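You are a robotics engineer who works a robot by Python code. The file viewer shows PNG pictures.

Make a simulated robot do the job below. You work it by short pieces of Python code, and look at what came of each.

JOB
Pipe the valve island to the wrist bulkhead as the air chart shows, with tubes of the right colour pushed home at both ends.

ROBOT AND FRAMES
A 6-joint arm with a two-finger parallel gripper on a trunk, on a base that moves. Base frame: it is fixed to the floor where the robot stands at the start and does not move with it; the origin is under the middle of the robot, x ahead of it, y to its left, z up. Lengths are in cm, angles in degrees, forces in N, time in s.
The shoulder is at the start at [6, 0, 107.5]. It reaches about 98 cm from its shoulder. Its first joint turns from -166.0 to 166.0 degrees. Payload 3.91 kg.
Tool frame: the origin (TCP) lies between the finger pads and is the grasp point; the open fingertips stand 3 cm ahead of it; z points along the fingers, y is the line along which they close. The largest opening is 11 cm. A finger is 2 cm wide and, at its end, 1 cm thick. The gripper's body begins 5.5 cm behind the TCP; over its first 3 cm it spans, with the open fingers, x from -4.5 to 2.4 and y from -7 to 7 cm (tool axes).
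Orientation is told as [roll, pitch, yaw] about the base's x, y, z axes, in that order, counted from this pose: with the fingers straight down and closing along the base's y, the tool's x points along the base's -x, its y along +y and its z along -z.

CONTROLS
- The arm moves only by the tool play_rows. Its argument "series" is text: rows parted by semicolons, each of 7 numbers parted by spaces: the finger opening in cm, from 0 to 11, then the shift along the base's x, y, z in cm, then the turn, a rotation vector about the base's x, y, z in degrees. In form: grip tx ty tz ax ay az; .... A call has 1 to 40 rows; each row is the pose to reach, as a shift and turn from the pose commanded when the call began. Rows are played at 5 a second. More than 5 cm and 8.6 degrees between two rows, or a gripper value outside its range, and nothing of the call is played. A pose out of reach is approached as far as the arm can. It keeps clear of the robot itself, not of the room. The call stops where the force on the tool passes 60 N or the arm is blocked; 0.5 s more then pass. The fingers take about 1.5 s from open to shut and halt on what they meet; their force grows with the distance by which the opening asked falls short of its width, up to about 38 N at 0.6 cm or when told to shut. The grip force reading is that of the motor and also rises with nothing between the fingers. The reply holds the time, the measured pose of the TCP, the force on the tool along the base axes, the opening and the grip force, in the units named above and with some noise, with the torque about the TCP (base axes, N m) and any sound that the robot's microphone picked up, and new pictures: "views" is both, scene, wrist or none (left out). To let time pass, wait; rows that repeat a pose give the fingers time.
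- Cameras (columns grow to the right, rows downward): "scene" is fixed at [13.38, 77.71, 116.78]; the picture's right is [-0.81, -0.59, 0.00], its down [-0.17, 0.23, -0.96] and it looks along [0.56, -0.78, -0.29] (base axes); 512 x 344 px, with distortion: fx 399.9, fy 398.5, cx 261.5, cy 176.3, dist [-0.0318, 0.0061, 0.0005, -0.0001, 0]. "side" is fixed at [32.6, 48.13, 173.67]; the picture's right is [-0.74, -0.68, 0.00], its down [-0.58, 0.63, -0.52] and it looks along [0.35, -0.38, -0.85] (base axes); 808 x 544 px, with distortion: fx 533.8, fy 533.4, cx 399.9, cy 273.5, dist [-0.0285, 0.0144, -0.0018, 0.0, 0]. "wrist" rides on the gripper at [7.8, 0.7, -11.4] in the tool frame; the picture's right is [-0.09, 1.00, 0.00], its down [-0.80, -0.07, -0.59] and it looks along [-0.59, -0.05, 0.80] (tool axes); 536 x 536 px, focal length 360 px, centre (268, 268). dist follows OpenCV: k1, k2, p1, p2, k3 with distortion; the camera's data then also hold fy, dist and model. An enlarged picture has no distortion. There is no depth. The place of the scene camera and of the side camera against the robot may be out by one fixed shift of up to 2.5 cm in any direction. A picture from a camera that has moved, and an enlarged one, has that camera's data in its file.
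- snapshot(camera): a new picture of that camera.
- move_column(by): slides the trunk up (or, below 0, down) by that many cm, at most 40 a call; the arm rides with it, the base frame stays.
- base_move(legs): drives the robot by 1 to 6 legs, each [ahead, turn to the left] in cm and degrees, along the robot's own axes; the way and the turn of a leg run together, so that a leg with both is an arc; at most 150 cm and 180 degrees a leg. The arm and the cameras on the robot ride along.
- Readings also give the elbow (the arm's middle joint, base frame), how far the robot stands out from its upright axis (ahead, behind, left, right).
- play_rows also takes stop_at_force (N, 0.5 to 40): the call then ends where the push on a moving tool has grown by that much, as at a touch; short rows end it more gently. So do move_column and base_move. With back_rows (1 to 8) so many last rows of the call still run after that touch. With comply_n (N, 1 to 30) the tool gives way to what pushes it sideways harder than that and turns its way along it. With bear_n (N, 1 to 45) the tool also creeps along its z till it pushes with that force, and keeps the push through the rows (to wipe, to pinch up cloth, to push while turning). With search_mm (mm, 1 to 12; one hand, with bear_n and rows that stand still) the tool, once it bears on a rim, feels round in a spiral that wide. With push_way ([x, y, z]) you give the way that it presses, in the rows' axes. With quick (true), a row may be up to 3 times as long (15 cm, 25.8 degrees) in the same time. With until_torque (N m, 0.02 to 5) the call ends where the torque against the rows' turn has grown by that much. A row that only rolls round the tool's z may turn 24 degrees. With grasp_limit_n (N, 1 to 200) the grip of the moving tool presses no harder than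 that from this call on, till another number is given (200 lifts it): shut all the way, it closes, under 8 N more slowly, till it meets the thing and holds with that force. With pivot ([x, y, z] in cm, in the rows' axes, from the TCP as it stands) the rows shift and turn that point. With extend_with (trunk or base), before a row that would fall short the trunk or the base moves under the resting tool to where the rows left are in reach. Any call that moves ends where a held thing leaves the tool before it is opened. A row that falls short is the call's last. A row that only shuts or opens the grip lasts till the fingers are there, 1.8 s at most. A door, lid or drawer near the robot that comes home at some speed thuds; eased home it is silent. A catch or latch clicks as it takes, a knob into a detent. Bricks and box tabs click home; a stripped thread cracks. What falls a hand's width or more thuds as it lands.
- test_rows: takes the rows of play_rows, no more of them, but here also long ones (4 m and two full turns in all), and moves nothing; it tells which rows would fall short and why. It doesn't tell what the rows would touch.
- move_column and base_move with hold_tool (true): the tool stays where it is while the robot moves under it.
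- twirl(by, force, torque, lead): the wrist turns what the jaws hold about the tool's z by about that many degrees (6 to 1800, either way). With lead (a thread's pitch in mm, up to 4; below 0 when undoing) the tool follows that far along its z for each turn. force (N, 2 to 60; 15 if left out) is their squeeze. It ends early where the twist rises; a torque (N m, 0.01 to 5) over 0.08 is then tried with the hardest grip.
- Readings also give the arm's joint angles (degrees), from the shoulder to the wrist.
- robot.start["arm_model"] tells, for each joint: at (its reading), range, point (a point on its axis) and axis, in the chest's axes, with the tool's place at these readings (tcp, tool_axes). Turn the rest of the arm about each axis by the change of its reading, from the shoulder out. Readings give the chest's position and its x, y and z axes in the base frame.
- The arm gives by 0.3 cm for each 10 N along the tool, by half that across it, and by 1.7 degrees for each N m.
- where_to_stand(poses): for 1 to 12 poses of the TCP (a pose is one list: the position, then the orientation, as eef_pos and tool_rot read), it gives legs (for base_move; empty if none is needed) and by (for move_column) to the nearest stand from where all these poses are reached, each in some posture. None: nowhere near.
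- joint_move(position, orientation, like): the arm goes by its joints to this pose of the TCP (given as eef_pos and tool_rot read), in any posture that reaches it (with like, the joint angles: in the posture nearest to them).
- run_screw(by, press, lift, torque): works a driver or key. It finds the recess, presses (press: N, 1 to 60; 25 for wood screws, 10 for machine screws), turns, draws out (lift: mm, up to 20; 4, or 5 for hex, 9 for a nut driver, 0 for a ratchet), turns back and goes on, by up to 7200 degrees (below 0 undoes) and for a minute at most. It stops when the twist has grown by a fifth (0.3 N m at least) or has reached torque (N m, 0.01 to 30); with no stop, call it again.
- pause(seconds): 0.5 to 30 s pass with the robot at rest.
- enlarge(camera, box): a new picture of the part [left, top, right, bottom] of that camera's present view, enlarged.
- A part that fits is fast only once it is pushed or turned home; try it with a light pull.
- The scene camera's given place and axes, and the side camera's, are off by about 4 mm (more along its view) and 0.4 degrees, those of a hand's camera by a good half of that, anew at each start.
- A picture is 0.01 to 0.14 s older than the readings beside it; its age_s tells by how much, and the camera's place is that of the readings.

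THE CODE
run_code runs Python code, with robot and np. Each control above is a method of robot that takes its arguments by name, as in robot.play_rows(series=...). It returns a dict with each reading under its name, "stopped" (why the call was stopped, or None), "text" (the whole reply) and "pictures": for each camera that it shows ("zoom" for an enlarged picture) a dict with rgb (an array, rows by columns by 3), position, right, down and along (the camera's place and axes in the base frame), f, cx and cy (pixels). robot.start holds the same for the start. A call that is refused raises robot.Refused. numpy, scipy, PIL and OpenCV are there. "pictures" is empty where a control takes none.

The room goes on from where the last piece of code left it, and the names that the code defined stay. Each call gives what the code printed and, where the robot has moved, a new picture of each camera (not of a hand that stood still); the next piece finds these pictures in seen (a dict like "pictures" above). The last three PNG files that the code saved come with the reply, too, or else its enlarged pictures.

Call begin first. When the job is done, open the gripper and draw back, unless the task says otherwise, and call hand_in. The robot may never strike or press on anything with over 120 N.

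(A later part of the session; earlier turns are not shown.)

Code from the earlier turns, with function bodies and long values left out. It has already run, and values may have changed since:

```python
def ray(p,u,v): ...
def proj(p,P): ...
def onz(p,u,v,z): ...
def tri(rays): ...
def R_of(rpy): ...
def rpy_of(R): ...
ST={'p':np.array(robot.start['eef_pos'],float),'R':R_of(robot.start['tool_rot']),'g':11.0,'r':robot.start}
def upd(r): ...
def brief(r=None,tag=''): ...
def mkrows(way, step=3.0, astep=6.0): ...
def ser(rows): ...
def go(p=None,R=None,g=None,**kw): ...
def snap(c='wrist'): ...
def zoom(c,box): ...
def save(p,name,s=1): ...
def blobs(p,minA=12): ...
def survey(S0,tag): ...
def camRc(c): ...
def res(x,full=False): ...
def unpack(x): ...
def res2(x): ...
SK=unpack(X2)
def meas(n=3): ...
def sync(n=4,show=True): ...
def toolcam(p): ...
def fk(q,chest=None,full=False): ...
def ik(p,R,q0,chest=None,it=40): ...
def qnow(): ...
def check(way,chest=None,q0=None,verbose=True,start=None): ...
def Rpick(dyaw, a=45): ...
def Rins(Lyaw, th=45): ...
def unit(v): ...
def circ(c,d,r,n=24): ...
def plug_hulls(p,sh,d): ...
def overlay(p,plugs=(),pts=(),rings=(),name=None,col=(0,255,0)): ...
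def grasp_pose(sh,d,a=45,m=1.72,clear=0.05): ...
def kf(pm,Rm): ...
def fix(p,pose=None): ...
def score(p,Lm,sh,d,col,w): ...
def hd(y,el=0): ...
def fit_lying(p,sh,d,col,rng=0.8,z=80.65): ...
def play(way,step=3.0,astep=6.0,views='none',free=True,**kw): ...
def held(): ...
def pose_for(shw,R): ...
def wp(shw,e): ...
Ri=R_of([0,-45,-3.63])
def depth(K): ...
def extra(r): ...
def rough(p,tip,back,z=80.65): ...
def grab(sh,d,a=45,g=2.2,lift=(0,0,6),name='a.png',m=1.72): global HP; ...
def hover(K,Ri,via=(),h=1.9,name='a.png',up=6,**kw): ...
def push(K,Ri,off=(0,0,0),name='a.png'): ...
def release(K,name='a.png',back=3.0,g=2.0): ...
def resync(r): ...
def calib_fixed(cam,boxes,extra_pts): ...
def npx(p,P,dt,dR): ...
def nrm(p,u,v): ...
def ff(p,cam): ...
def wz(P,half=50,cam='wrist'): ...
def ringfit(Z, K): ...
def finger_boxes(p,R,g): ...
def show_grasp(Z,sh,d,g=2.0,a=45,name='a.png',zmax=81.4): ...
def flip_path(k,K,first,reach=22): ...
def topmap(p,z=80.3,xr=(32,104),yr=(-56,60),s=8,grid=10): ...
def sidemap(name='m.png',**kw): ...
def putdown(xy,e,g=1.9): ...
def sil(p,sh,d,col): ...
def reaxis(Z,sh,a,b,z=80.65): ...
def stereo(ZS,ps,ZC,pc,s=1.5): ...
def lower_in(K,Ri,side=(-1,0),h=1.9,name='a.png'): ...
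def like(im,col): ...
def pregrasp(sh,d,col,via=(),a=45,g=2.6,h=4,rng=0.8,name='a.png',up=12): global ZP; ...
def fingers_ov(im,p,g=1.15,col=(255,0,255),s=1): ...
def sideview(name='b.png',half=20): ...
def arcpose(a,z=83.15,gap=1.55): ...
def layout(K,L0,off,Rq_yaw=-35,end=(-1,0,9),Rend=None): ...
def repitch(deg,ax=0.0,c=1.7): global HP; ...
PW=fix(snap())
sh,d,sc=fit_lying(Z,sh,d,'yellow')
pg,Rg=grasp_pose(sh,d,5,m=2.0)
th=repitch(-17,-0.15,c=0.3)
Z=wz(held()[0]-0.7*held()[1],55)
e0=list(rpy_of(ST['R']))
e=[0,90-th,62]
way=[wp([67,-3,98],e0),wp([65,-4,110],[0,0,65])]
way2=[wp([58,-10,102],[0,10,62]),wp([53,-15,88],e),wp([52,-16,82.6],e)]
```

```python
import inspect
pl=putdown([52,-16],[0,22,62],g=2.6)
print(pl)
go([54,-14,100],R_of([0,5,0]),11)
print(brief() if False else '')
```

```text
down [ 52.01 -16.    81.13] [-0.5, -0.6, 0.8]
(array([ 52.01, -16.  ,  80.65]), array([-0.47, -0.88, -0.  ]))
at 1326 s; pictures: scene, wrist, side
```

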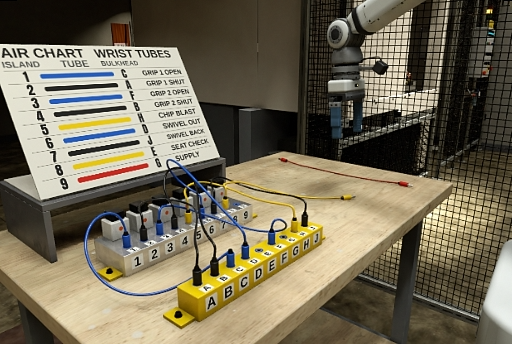

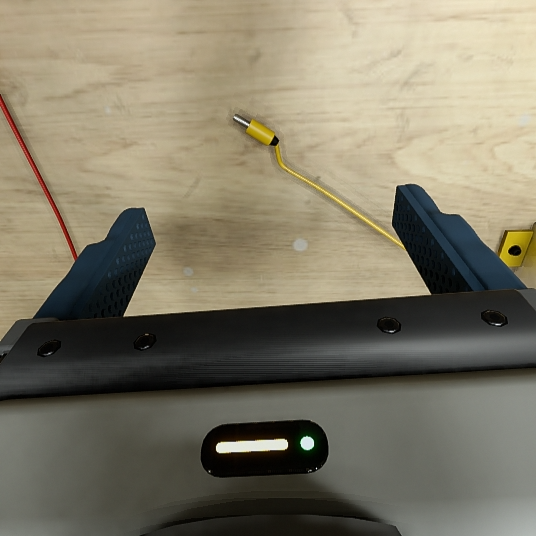

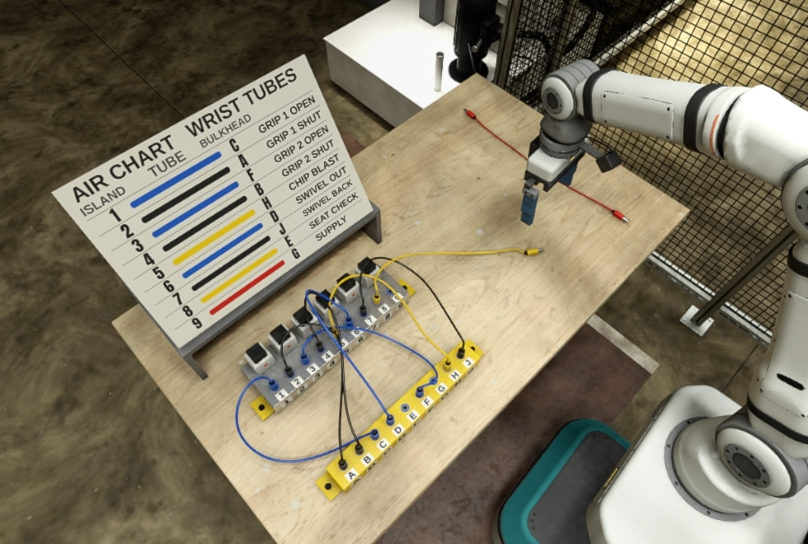

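```python
PW=fix(snap('wrist'))
sh,d=rough(PW,(234,117),(277,143))
print(sh,d)
Z=wz(sh,4,'wrist')
r=fit_lying(Z,sh,d,'yellow'); print(r)
sh,d=r[0],r[1]
overlay(Z,[(sh,d)],name='a.png')
Z2=wz(sh,4,'side'); overlay(Z2,[(sh,d)],name='b.png')
Z3=wz(sh,4,'scene'); overlay(Z3,[(sh,d)],name='c.png')
```

```text
[ 52.56 -15.65  80.65] [-0.58 -0.82  0.  ]
(array([ 52.52, -15.67,  80.65]), array([-0.58, -0.81,  0.  ]), np.float64(0.4364127218723297))
at 1326 s; pictures: a.png, b.png, c.png
```

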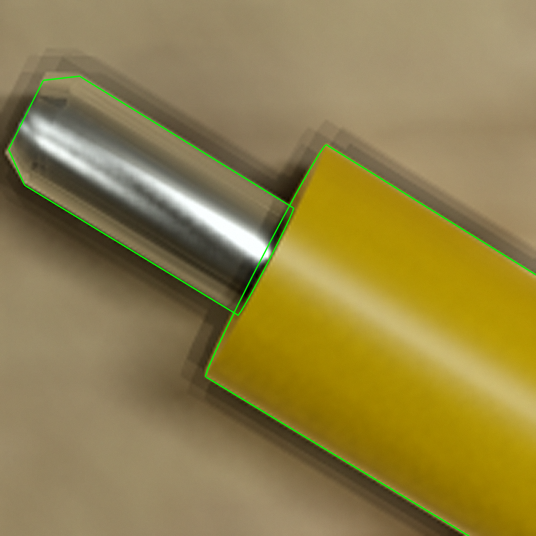

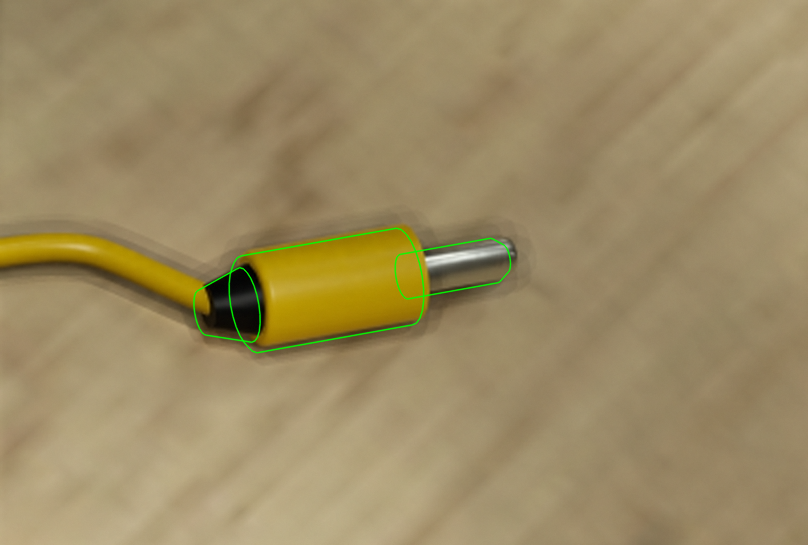

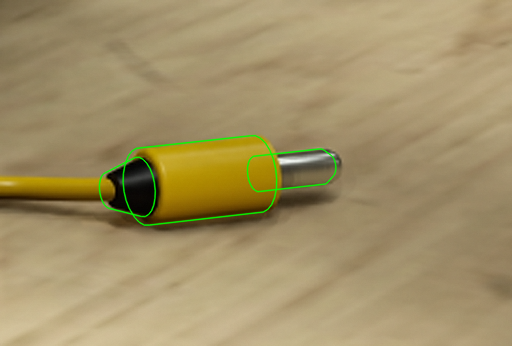

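```python
sh,d,sc=pregrasp(sh,d,'yellow',via=[([54,-14,98],R_of([0,20,30]))] if False else (),a=45,g=2.4,up=9)
print(sh,d,sc)
```

```text
OK  err 0.000 margin [148.  74.  50. 126.  34. 133.] maxstep 2 qend [  1.  44.  97. -38.  73. -33.]
fit [ 52.61 -15.71  80.65] [-0.59 -0.81  0.  ] score 0.71 moved [ 0.1  -0.05  0.  ]
[ 52.61 -15.71  80.65] [-0.59 -0.81  0.  ] 0.7085642218589783
at 1329 s; pictures: scene, wrist, side, a.png
```

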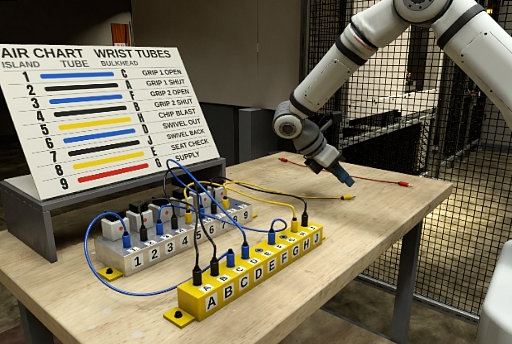

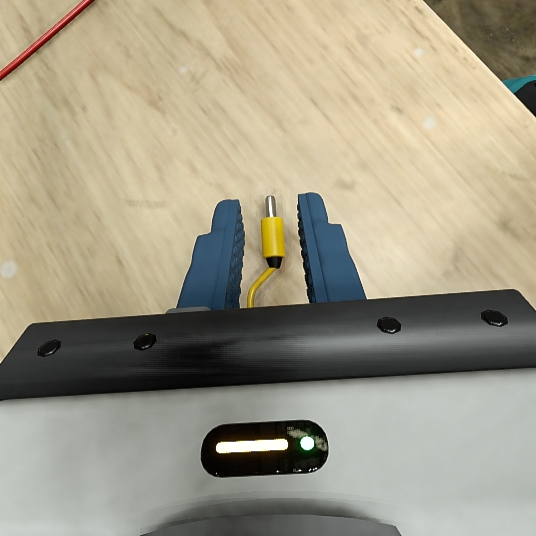

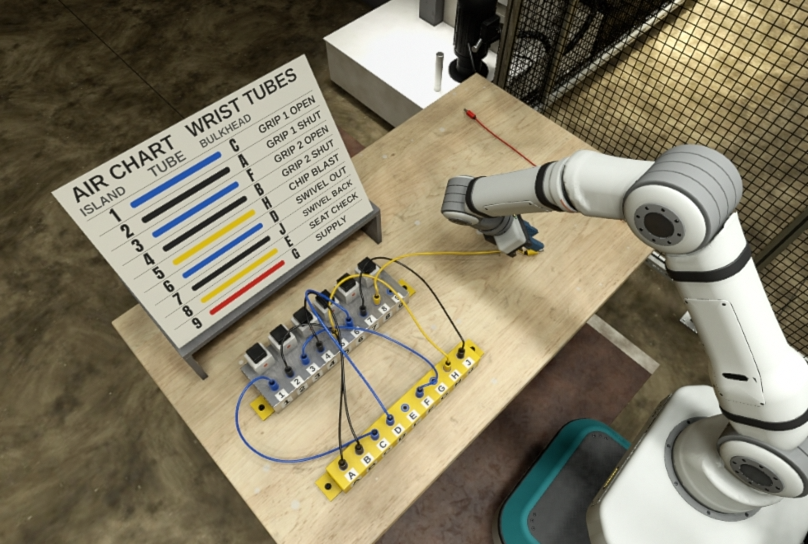

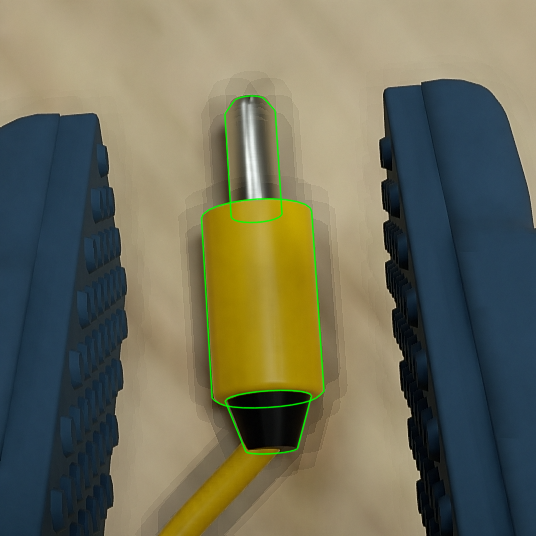

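```python
grab(sh,d,a=45,g=2.1,lift=(0,1,8),m=1.72,name='a.png')
print(held())
```

```text
grip 1.15 37.6 [0.3, -0.1, -1.1]
lifted 1.15 [-0.3, 0.6, -1.0] None (array([0.68, 0.  , 3.81]), array([0.71, 0.  , 0.71]))
(array([ 52.58, -14.74,  88.65]), array([-0.59, -0.81,  0.  ]))
at 1335 s; pictures: scene, wrist, side, a.png
```

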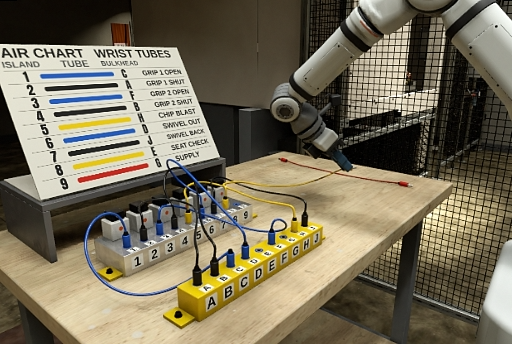

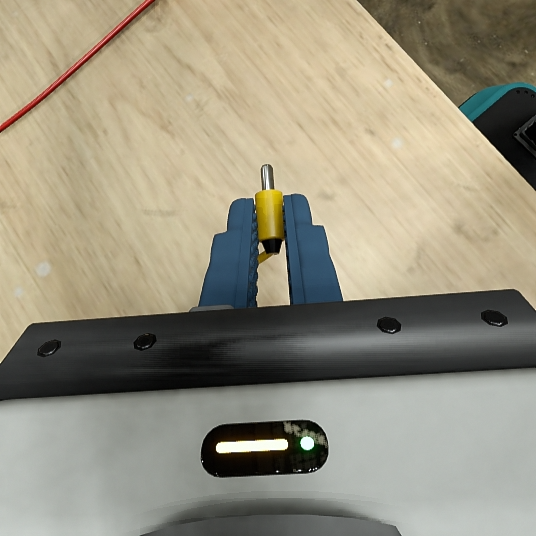

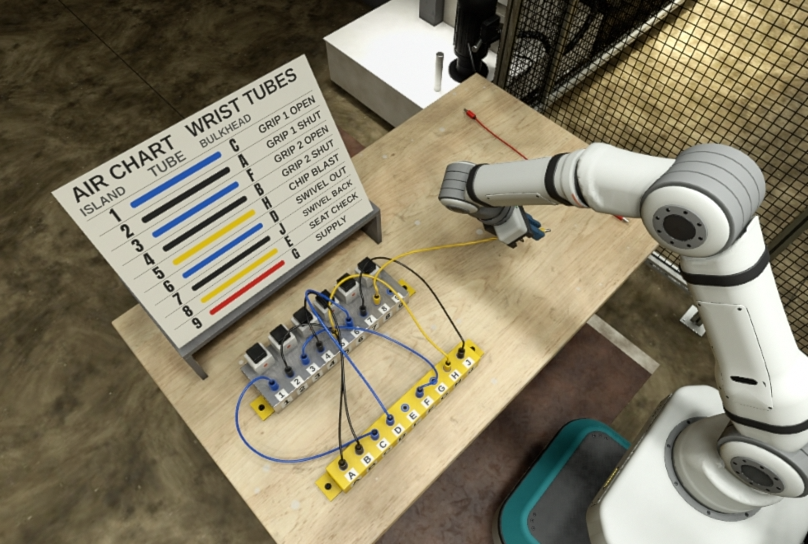

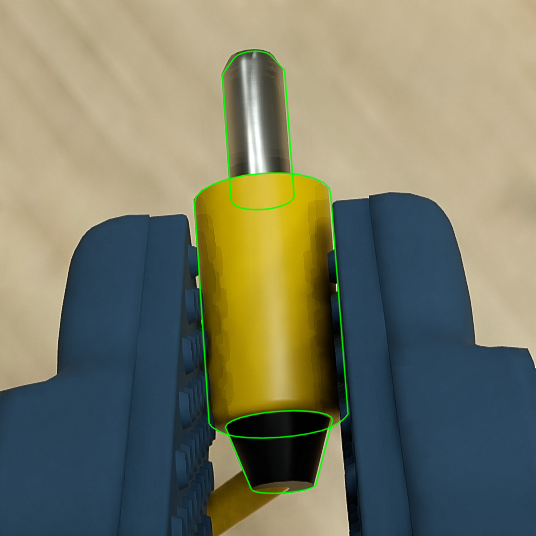

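```python
s_y=16.2
up=[wp([55,-2,100],[0,15,30]),wp([58,8,112],[0,-10,15]),wp([63,s_y+1,119],[0,-22,5])]
dn=[wp([61,s_y+13,115],[0,-30,-5]),wp([54,s_y+17,105],[0,-42,-20]),wp([49,27.6+3,98],[0,-45,-15]),wp(SK['E']+np.array([-0.7,0,8]),Ri)]
print(check(up+dn))
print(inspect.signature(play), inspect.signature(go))
r=play(up,stop_at_force=6); brief()
```

```text
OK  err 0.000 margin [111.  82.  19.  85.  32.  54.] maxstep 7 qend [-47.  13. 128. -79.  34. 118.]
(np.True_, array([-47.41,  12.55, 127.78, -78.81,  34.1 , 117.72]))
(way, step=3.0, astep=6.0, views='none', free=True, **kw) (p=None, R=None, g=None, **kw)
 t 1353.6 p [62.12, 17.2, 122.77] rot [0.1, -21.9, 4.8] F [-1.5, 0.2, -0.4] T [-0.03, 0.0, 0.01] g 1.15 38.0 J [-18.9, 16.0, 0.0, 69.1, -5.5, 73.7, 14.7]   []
at 1354 s; pictures: scene, wrist, side
```

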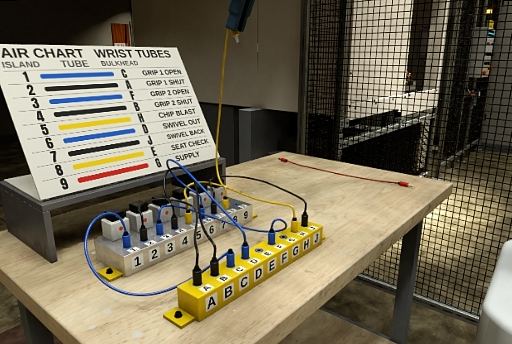

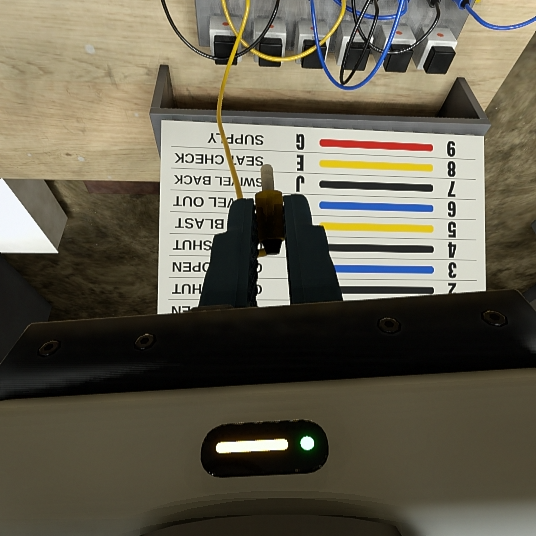

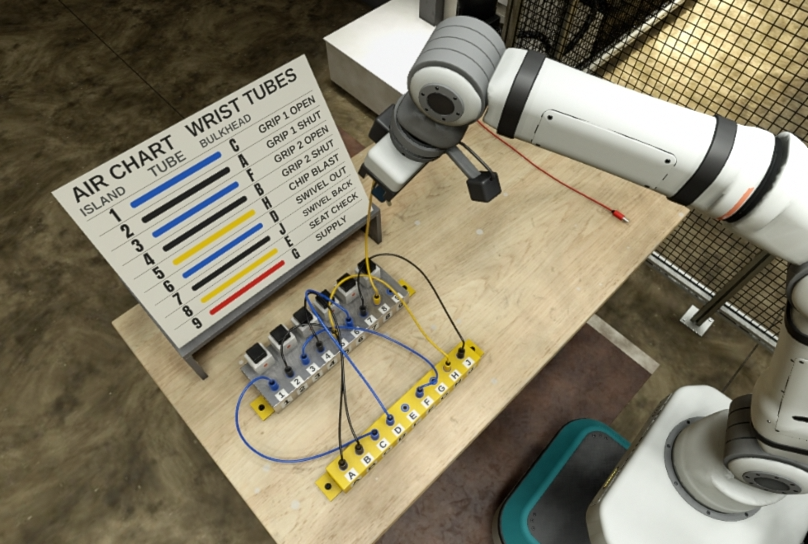

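```python
r=play(dn,stop_at_force=6); brief()
print(held())
Z=wz(SK['E'],6,'wrist'); overlay(Z,[held()],rings=[SK['E']],name='a.png')
```

```text
t 1371.2 p [46.94, 27.8, 95.15] rot [-0.3, -45.0, -3.6] F [0.5, 0.1, 0.5] T [0.01, -0.01, -0.02] g 1.15 38.0 J [-47.6, 12.5, 0.0, 127.6, -78.1, 34.5, 117.2]   []
(array([49.12, 27.6 , 92.  ]), array([-0., -0., -1.]))
at 1371 s; pictures: scene, wrist, side, a.png
```

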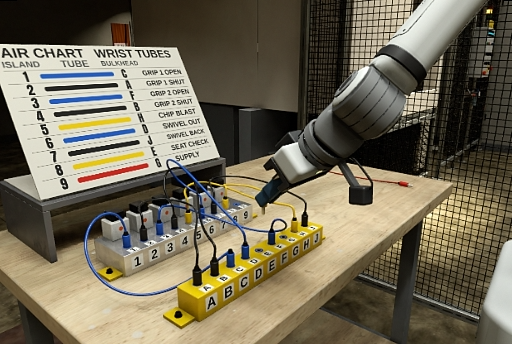

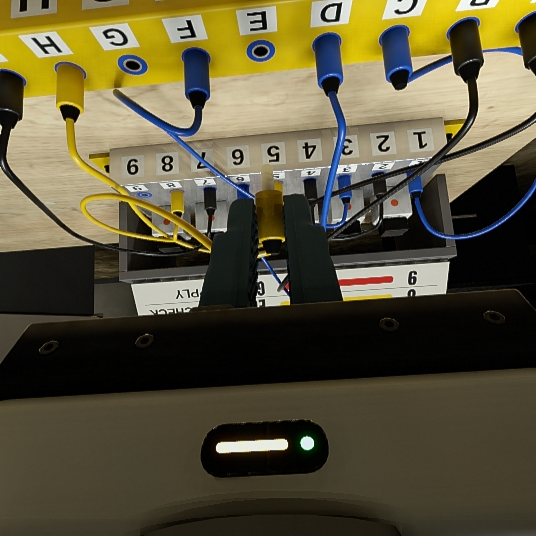

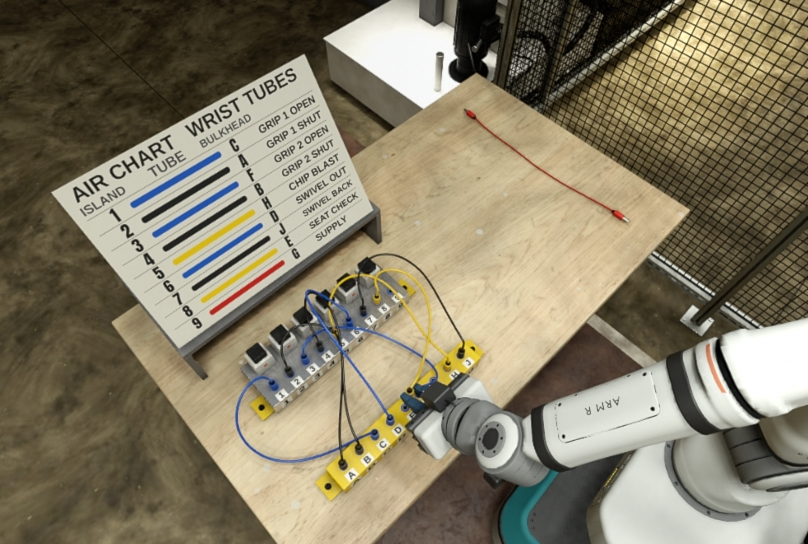

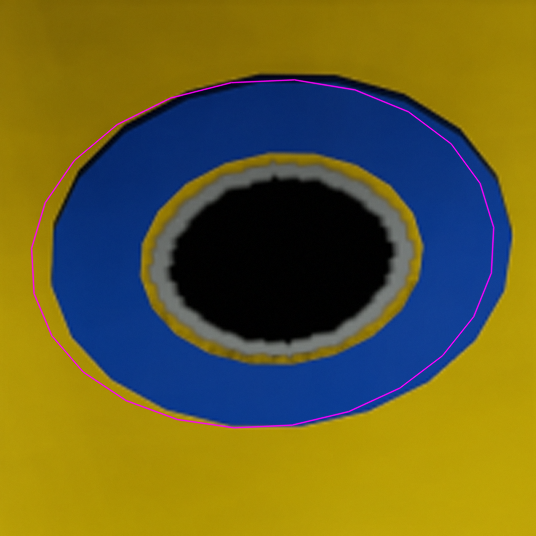

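```python
lower_in('E',Ri,(-0.7,0))
```

```text
t 1374.9 p [47.64, 27.68, 88.99] rot [-0.4, -45.0, -3.6] F [0.2, -1.0, -0.5] T [0.0, 0.05, 0.01] g 1.15 37.8 J [-46.7, 20.5, 0.0, 129.2, -93.0, 33.3, 134.3]   []
ring [1.   0.06 0.04]
at 1375 s; pictures: scene, wrist, side, a.png
```

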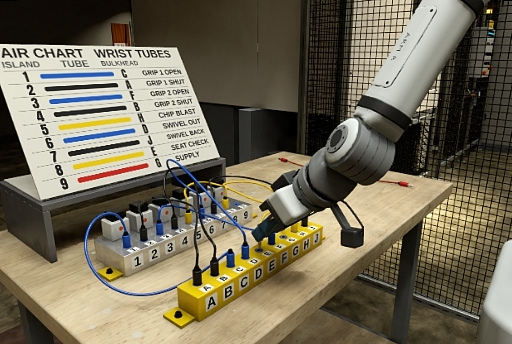

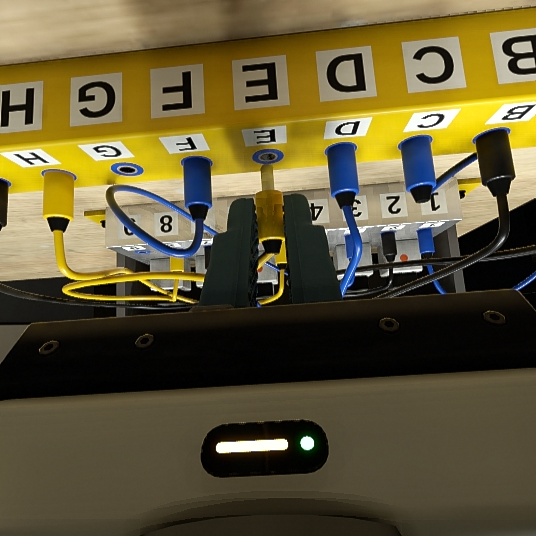

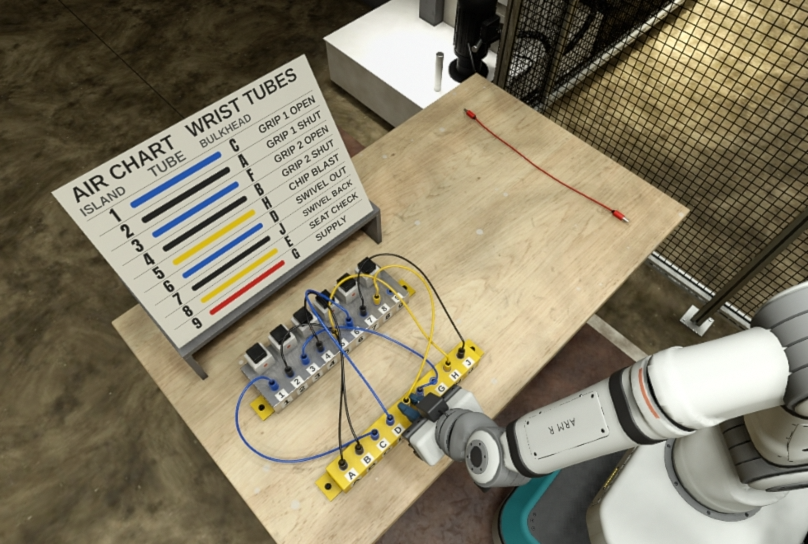

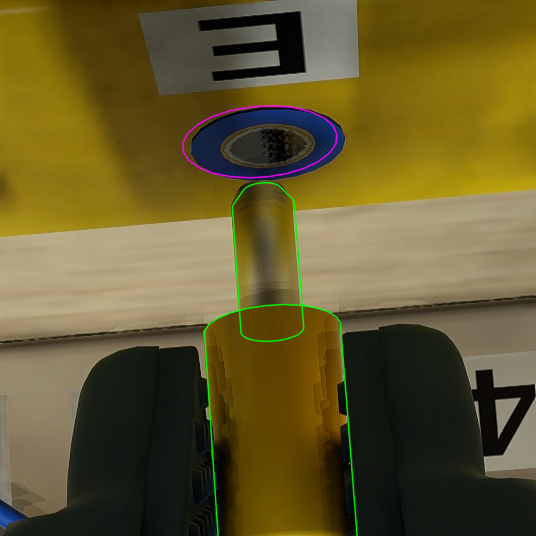

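```python
ok=push('E',Ri,off=Ri[:,1]*0.06); print(ok)
```

```text
0.80 [ 0.2  -0.02  1.04] [-0.7, 0.0, 3.8] None []
 0.20 [ 0.03 -0.01  0.61] [2.9, -1.9, 5.9] None []
 -0.30 [0.01 0.16 0.02] [3.4, -0.7, 9.5] None ['heard: snap']
 -0.70 [ 0.05  0.01 -0.07] [2.7, 0.1, 14.8] None []
 -1.00 [ 0.04  0.02 -0.07] [-0.6, -2.1, 22.6] None []
 0.21 [ 0.16  0.02 -0.08] [0.2, -0.9, -5.0] None []
 -0.77 [0.23 0.12 0.01] [-1.7, -1.7, 16.6] None []
 -0.12 [0.25 0.12 0.02] [2.9, -0.8, 1.4] None []
snap True moved in pull -0.01
True
at 1383 s; pictures: scene, wrist, side, a.png
```

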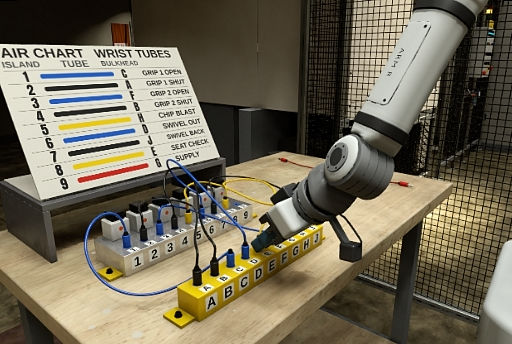

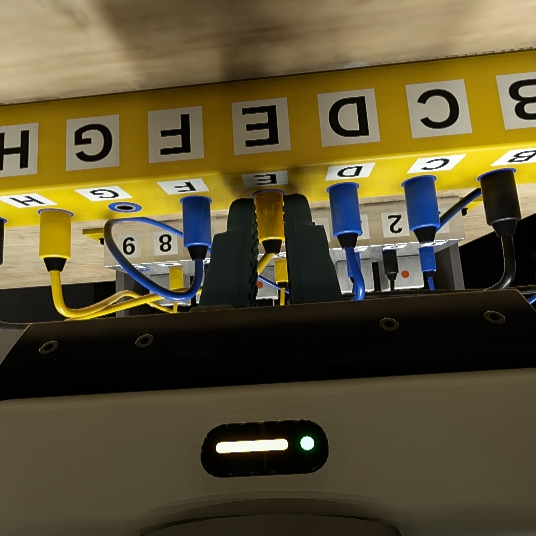

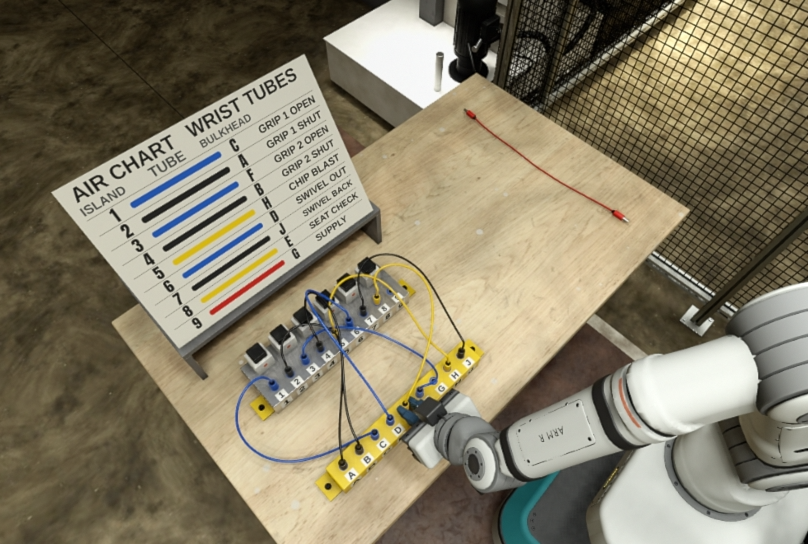

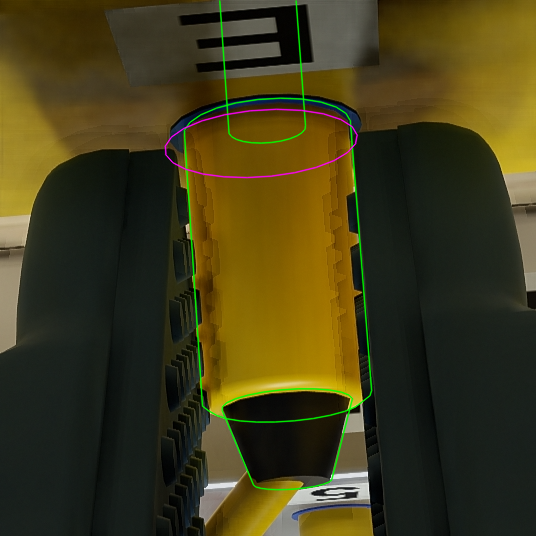

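```python
release('E','b.png')
brief()
r=go(ST['p']+np.array([-3,0,7]),ST['R'],stop_at_force=6); brief()
```

```text
t 1392.1 p [43.97, 27.9, 102.68] rot [-0.1, -44.9, -3.8] F [-0.7, 0.1, -0.3] T [0.01, 0.02, 0.01] g 1.93 0.0 J [-51.0, 3.1, 0.0, 125.3, -62.4, 40.8, 100.5]   []
 t 1392.1 p [43.97, 27.9, 102.68] rot [-0.1, -44.9, -3.8] F [-0.7, 0.1, -0.3] T [0.01, 0.02, 0.01] g 1.93 0.0 J [-51.0, 3.1, 0.0, 125.3, -62.4, 40.8, 100.5]   []
 t 1395.7 p [40.96, 28.02, 109.59] rot [-0.2, -44.9, -3.8] F [0.4, -0.1, 0.0] T [-0.03, 0.0, 0.02] g 1.93 0.1 J [-54.8, -4.1, 0.0, 121.3, -52.6, 49.5, 89.6]   []
at 1396 s; pictures: scene, wrist, side, b.png
```

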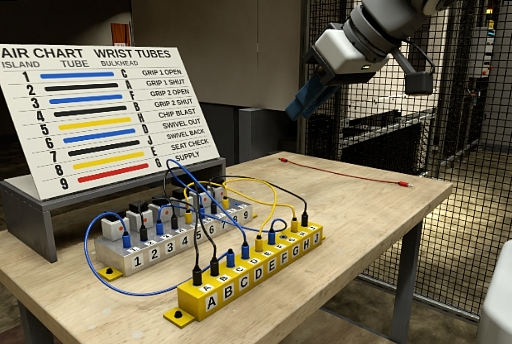

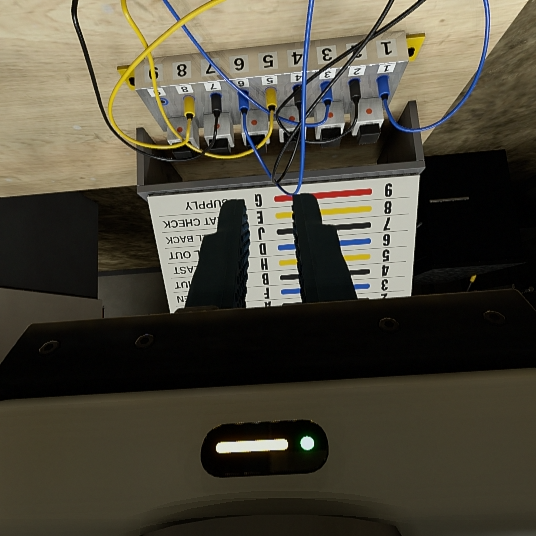

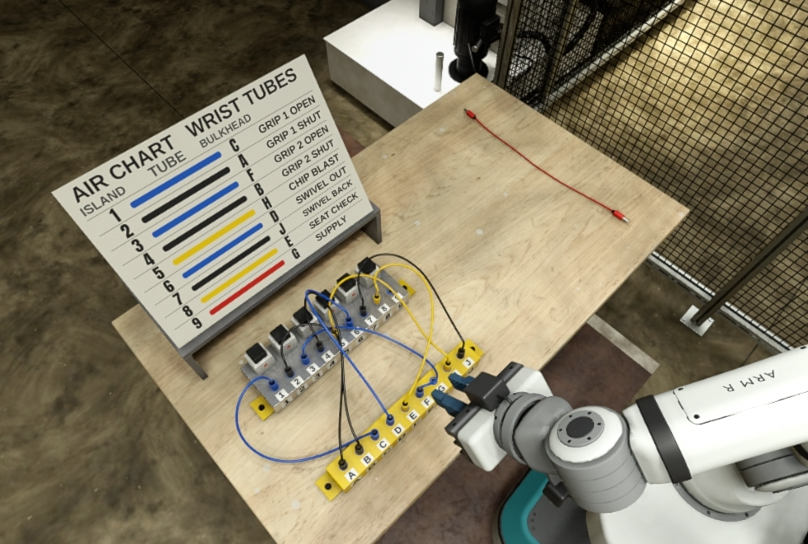

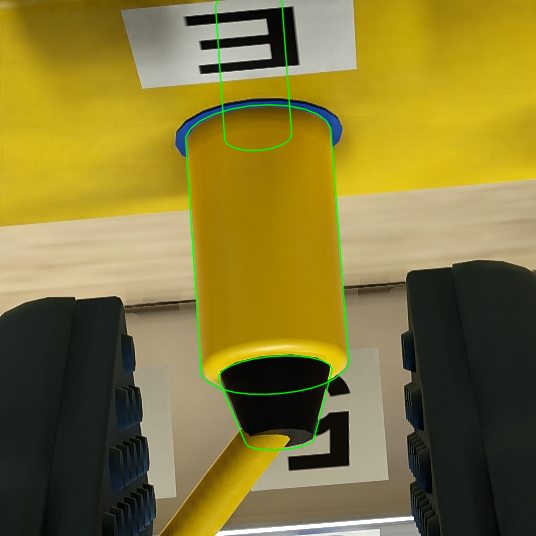

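```python
r=go([58,18,110],R_of([0,-10,0]),11); 
V1=fix(snap('wrist')); save(V1['rgb'],'a.png') if False else None
import PIL.Image as I
I.fromarray(V1['rgb']).resize((1072,1072),I.LANCZOS).save('a.png')
r=go([58,4,108],R_of([15,-10,0]),11); 
V2=fix(snap('wrist'))
I.fromarray(V2['rgb']).resize((1072,1072),I.LANCZOS).save('b.png')
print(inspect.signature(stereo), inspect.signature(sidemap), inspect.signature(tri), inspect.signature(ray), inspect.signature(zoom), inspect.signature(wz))
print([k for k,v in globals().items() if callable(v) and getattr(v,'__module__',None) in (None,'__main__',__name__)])
```

```text
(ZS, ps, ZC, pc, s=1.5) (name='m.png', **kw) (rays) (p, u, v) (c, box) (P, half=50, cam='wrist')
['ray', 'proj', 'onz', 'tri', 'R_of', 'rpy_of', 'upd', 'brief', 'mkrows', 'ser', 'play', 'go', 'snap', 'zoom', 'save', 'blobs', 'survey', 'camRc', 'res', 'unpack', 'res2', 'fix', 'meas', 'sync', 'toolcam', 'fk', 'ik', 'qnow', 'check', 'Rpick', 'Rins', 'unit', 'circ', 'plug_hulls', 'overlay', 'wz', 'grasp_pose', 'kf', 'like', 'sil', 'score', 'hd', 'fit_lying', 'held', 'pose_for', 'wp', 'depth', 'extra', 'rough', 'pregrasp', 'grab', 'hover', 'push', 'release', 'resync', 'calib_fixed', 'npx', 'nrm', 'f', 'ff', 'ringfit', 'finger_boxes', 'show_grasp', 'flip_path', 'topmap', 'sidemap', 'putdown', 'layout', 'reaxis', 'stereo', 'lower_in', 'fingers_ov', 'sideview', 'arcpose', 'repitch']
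at 1399 s; pictures: scene, wrist, side, a.png, b.png
```

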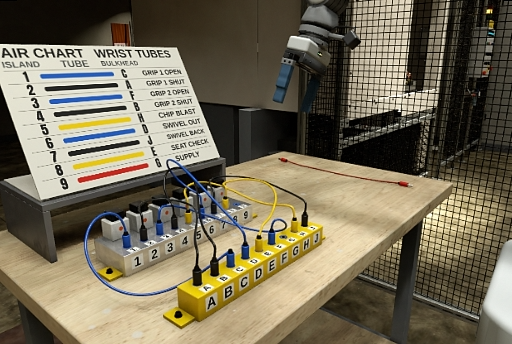

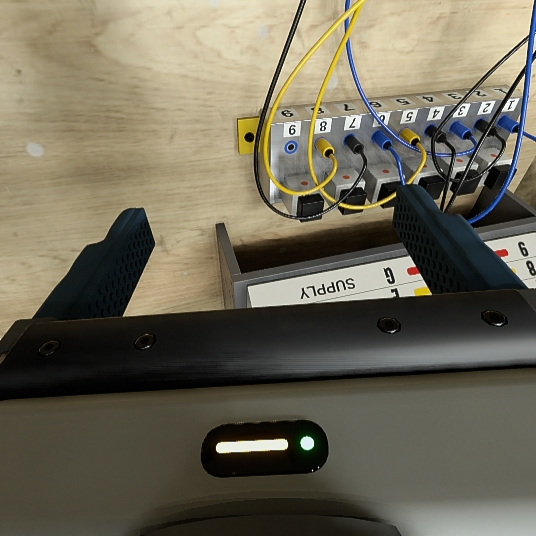

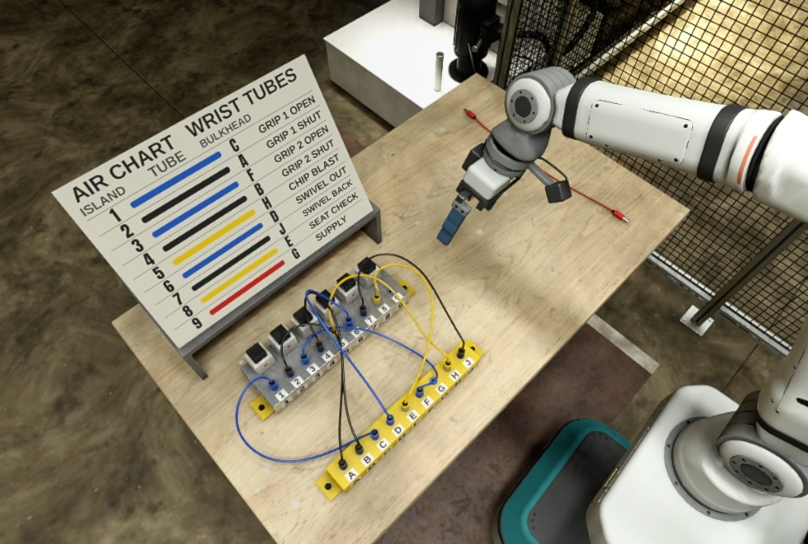

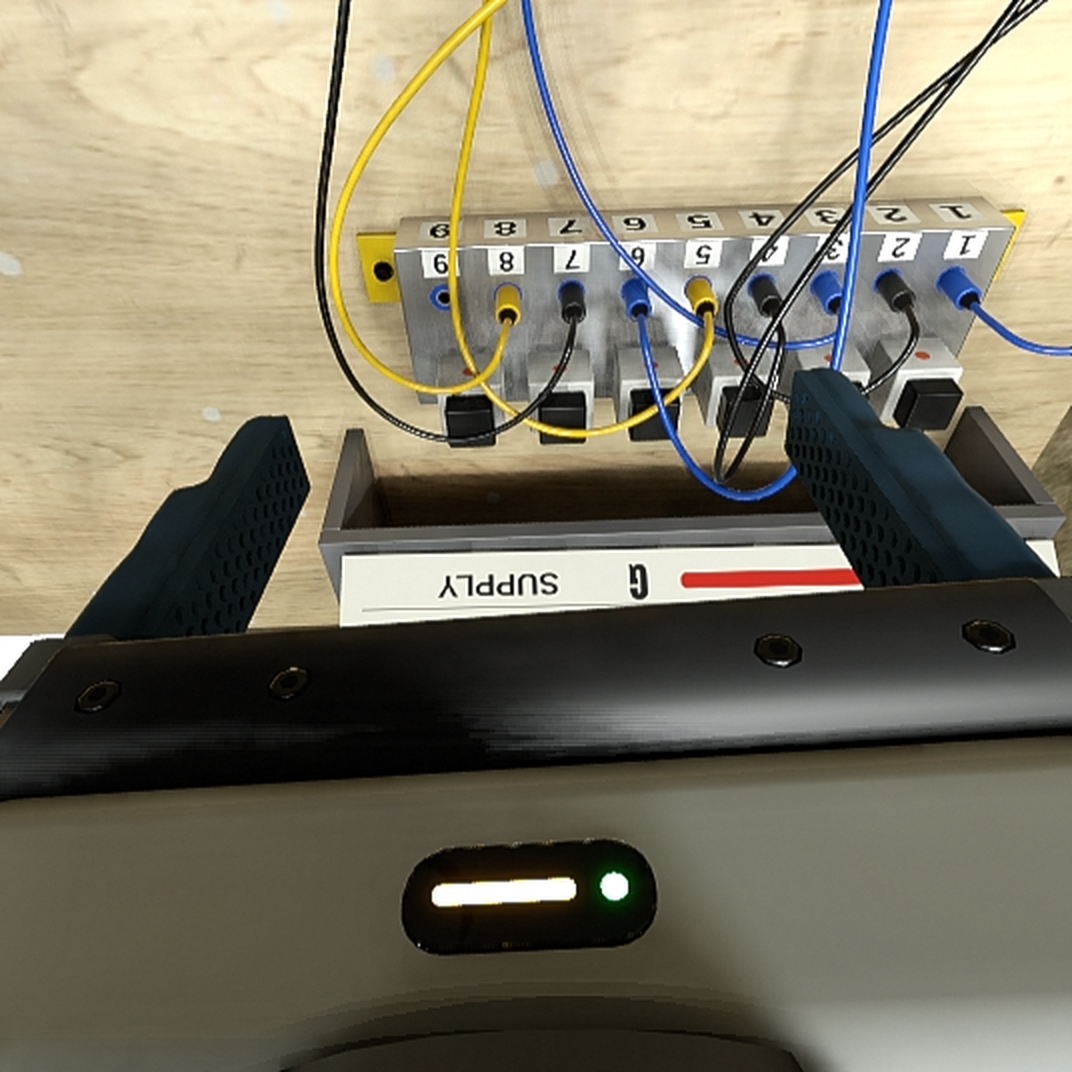

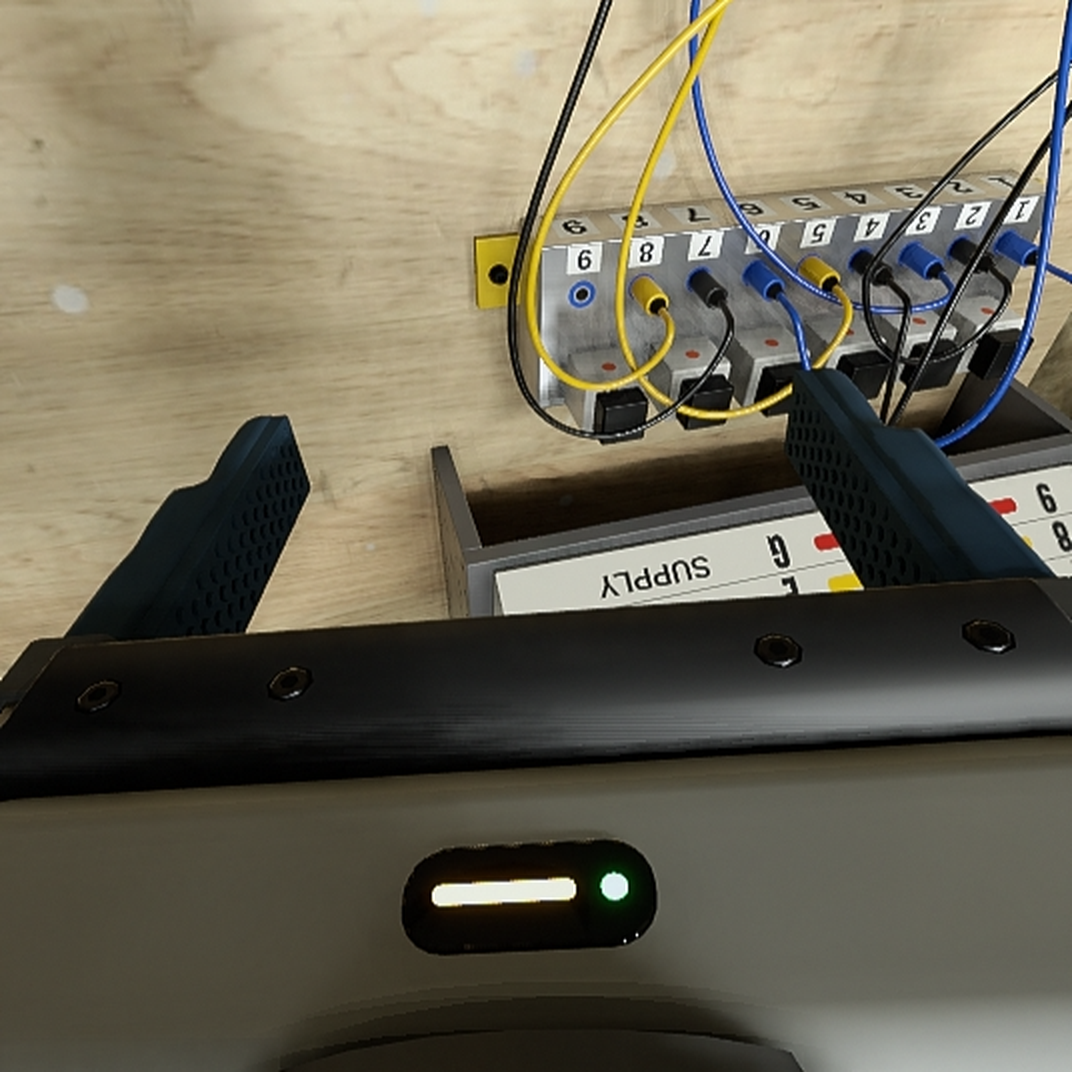

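```python
def curve(A,pa,B,pb,s=2):
    pb=np.array(pb,float); t=np.linspace(0,len(pb)-1,600); pbi=np.c_[np.interp(t,range(len(pb)),pb[:,0]),np.interp(t,range(len(pb)),pb[:,1])]
    rb=[ray(B,u/s-0.25,v/s-0.25) for u,v in pbi]
    out=[]
    for i,(u,v) in enumerate(pa):
        ra=ray(A,u/s-0.25,v/s-0.25); best=None
        for j,r_ in enumerate(rb):
            if abs(t[j]/(len(pb)-1)-i/(len(pa)-1))>0.2: continue
            o1,d1=ra; o2,d2=r_
            n=np.cross(d1,d2); e=abs((o2-o1)@n)/np.linalg.norm(n)
            if best is None or e<best[0]: best=(e,j)
        o1,d1=ra; o2,d2=rb[best[1]]
        tt=np.linalg.lstsq(np.c_[d1,-d2],o2-o1,rcond=None)[0]
        out.append(o1+tt[0]*d1); print(np.round(out[-1],1),round(best[0],2))
    return np.array(out)
print('t8'); C8=curve(V1,[(505,0),(450,43),(400,100),(360,160),(338,230),(340,300),(362,355),(400,383),(440,390),(480,375),(503,345),(510,315)],V2,[(730,0),(680,40),(620,105),(570,175),(540,240),(530,300),(540,350),(565,378),(600,387),(640,375),(668,345),(665,312)])
print('t5'); C5=curve(V1,[(487,30),(478,90),(464,160),(454,230),(454,300),(463,350),(490,395),(530,423),(580,434),(640,420),(690,385),(710,340)],V2,[(712,30),(690,90),(655,165),(630,230),(620,295),(627,350),(650,390),(690,412),(740,412),(790,393),(830,355),(848,310)])
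print('t7'); C7=curve(V1,[(345,0),(335,90),(325,170),(320,250),(328,320),(355,385),(400,425),(450,440),(500,430),(545,400),(572,350)],V2,[(605,0),(575,90),(545,175),(522,250),(513,320),(520,380),(550,420),(600,437),(650,425),(700,392),(728,340)])
```

```text
t8
[53.7 17.6 87.4] 0.43
[54.5 15.5 89.1] 0.01
[56.1 13.3 89.2] 0.01
[58.  11.3 89.4] 0.01
[60.7  9.6 89.2] 0.0
[63.9  8.7 89.1] 0.0
[66.5  9.1 89.7] 0.01
[68.  10.7 90. ] 0.0
[69.5 12.3 88.8] 0.0
[68.5 14.6 89.3] 0.01
[67.4 15.8 88.4] 0.01
[66.7 16.3 86.9] 0.37
t5
[54.5 16.8 87.7] 0.45
[56.4 16.2 88. ] 0.01
[59.  15.2 87.7] 0.01
[62.  14.2 87.2] 0.02
[65.4 13.7 87.4] 0.0
[67.7 13.8 88.2] 0.02
[70.  14.8 88.8] 0.01
[71.5 16.8 89.6] 0.0
[71.6 19.3 90.7] 0.11
[71.7 22.5 89.8] 0.0
[70.2 25.1 89.2] 0.0
[68.2 26.1 88.5] 0.01
t7
[53.  12.  88.9] 0.49
[55.6 11.  89.3] 0.02
[58.3  9.8 89.3] 0.0
[61.5  8.5 89.1] 0.02
[64.8  7.9 89.1] 0.0
[68.3  8.2 89.4] 0.01
[70.5 10.1 90.1] 0.0
[72.7 12.3 88.9] 0.06
[71.8 15.1 89.6] 0.0
[70.2 17.7 89.5] 0.01
[68.1 19.2 88.4] 0.35
at 1399 s; pictures: none, as the robot has not moved
```

```python
way=[(np.array([60,-15,106.]),R_of([0,0,-30]),11),(np.array([72,-30,104.]),R_of([0,0,-80]),11),(np.array([82,-36,100.]),R_of([0,15,-160]),11)]
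print(wp([55,-2,100],[0,15,30]))
print(check(way))
```

```text
(array([ 56.42,  -1.18, 103.5 ]), array([[-0.84, -0.5 , -0.22],
       [-0.48,  0.87, -0.13],
       [ 0.26, -0.  , -0.97]]), None)
BAD err 0.305 margin [136.  43. -12. 146.   1.  41.] maxstep 39 qend [ 28.  61.  29.  10.  80. 131.]
(np.False_, array([ 27.99,  60.73,  28.71,  10.28,  80.46, 131.26]))
at 1399 s; pictures: none, as the robot has not moved
```

```python
shF=np.array([89.2,-38.5,80.65]); dF=unit(np.array([1,-0.1,0]))
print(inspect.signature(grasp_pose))
gp=grasp_pose(shF,dF,50); print(gp)
pg,Rg=gp[0],gp[1]
for way in ([(np.array([60,-15,104.]),R_of([0,0,-30]),11),(np.array([68,-28,98.]),R_of([0,5,-80]),11),(np.array([80,-35,97.]),R_of([0,30,-150]),11),(pg+[0,0,12],Rg,11),(pg,Rg,11)],):
    for k in range(1,len(way)+1): check(way[:k])
```

```text
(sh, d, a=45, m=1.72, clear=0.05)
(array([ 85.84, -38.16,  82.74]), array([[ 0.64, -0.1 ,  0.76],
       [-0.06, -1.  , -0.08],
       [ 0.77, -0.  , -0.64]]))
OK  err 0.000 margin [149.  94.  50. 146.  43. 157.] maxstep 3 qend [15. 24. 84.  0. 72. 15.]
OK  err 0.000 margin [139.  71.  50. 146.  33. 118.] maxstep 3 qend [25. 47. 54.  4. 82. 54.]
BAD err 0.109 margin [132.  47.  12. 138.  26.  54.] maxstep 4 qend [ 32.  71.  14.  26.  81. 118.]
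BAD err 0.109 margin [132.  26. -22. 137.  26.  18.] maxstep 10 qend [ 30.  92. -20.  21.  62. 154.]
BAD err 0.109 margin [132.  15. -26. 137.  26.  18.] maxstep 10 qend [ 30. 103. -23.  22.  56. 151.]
at 1399 s; pictures: none, as the robot has not moved
```

```python
wayF=[(np.array([60,-15,104.]),R_of([0,0,-30]),11),(np.array([66,-26,98.]),R_of([0,5,-80]),11),(np.array([72,-32,96.]),R_of([0,25,-150]),11),(np.array([80,-37,94.]),R_of([0,45,-180]),11)]
way=wayF+[(pg+[0,0,9],Rg,11),(pg,Rg,11)]
for k in range(1,len(way)+1): check(way[:k])
```

```text
OK  err 0.000 margin [149.  94.  50. 146.  43. 157.] maxstep 3 qend [15. 24. 84.  0. 72. 15.]
OK  err 0.000 margin [139.  76.  50. 146.  38. 118.] maxstep 3 qend [25. 42. 63.  4. 77. 54.]
OK  err 0.000 margin [132.  70.  50. 139.  38.  63.] maxstep 3 qend [ 32.  48.  59.  25.  63. 109.]
OK  err 0.000 margin [132.  65.  50. 123.  38.  51.] maxstep 3 qend [ 32.  53.  59.  41.  35. 121.]
OK  err 0.000 margin [132.  55.  42. 123.  38.  41.] maxstep 4 qend [ 30.  63.  44.  37.  31. 131.]
OK  err 0.000 margin [132.  49.  42. 116.  38.  41.] maxstep 4 qend [ 30.  69.  46.  48.  25. 119.]
at 1399 s; pictures: none, as the robot has not moved
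```

```python
r=play(wayF); brief()
PW=fix(snap('wrist'))
print(proj(PW,shF), proj(PW,shF+dF*1.4))
```

```text
t 1406.3 p [79.94, -36.92, 94.0] rot [-0.2, 44.7, 179.8] F [-0.1, -0.7, 0.4] T [-0.07, 0.02, -0.03] g 10.98 0.0 J [31.9, 52.9, 0.0, 58.6, 40.2, 35.3, 121.8]   []
[290.82 169.39] [291.18 152.76]
at 1406 s; pictures: scene, wrist, side
```

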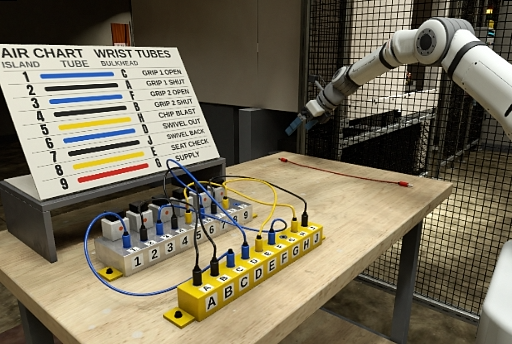

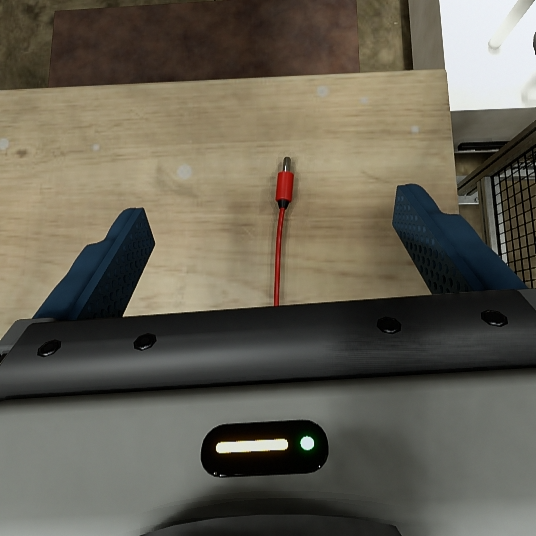

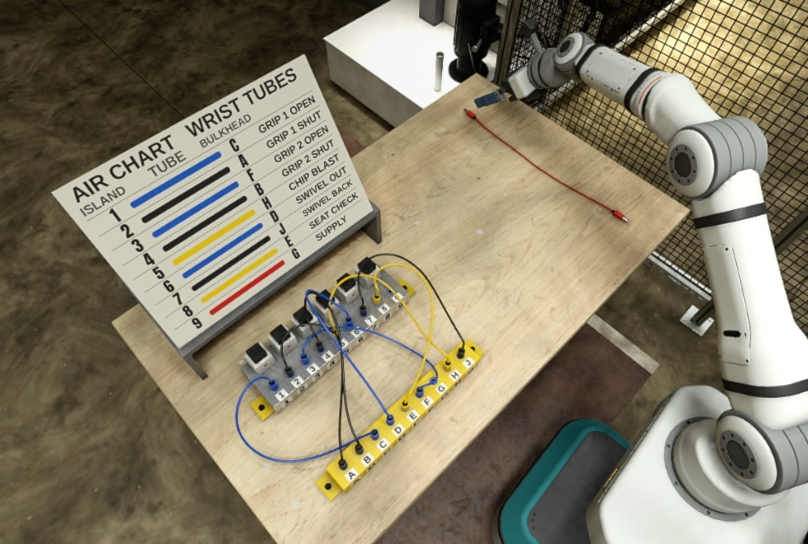

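```python
sh,d=rough(PW,(287.5,157),(282.5,208)); print(sh,d)
sh,d,sc=pregrasp(sh,d,'red',a=50,g=2.4,up=9)
print(sh,d,sc)
```

```text
[ 88.88 -38.08  80.65] [ 0.99 -0.17  0.  ]
OK  err 0.000 margin [132.  51.  47. 118.  80.  36.] maxstep 5 qend [ 28.  67.  51.  46.  20. 123.]
fit [ 88.63 -37.98  80.65] [ 0.99 -0.16  0.  ] score 0.68 moved [-0.25  0.1   0.  ]
[ 88.63 -37.98  80.65] [ 0.99 -0.16  0.  ] 0.6784826517105103
at 1408 s; pictures: scene, wrist, side, a.png
```

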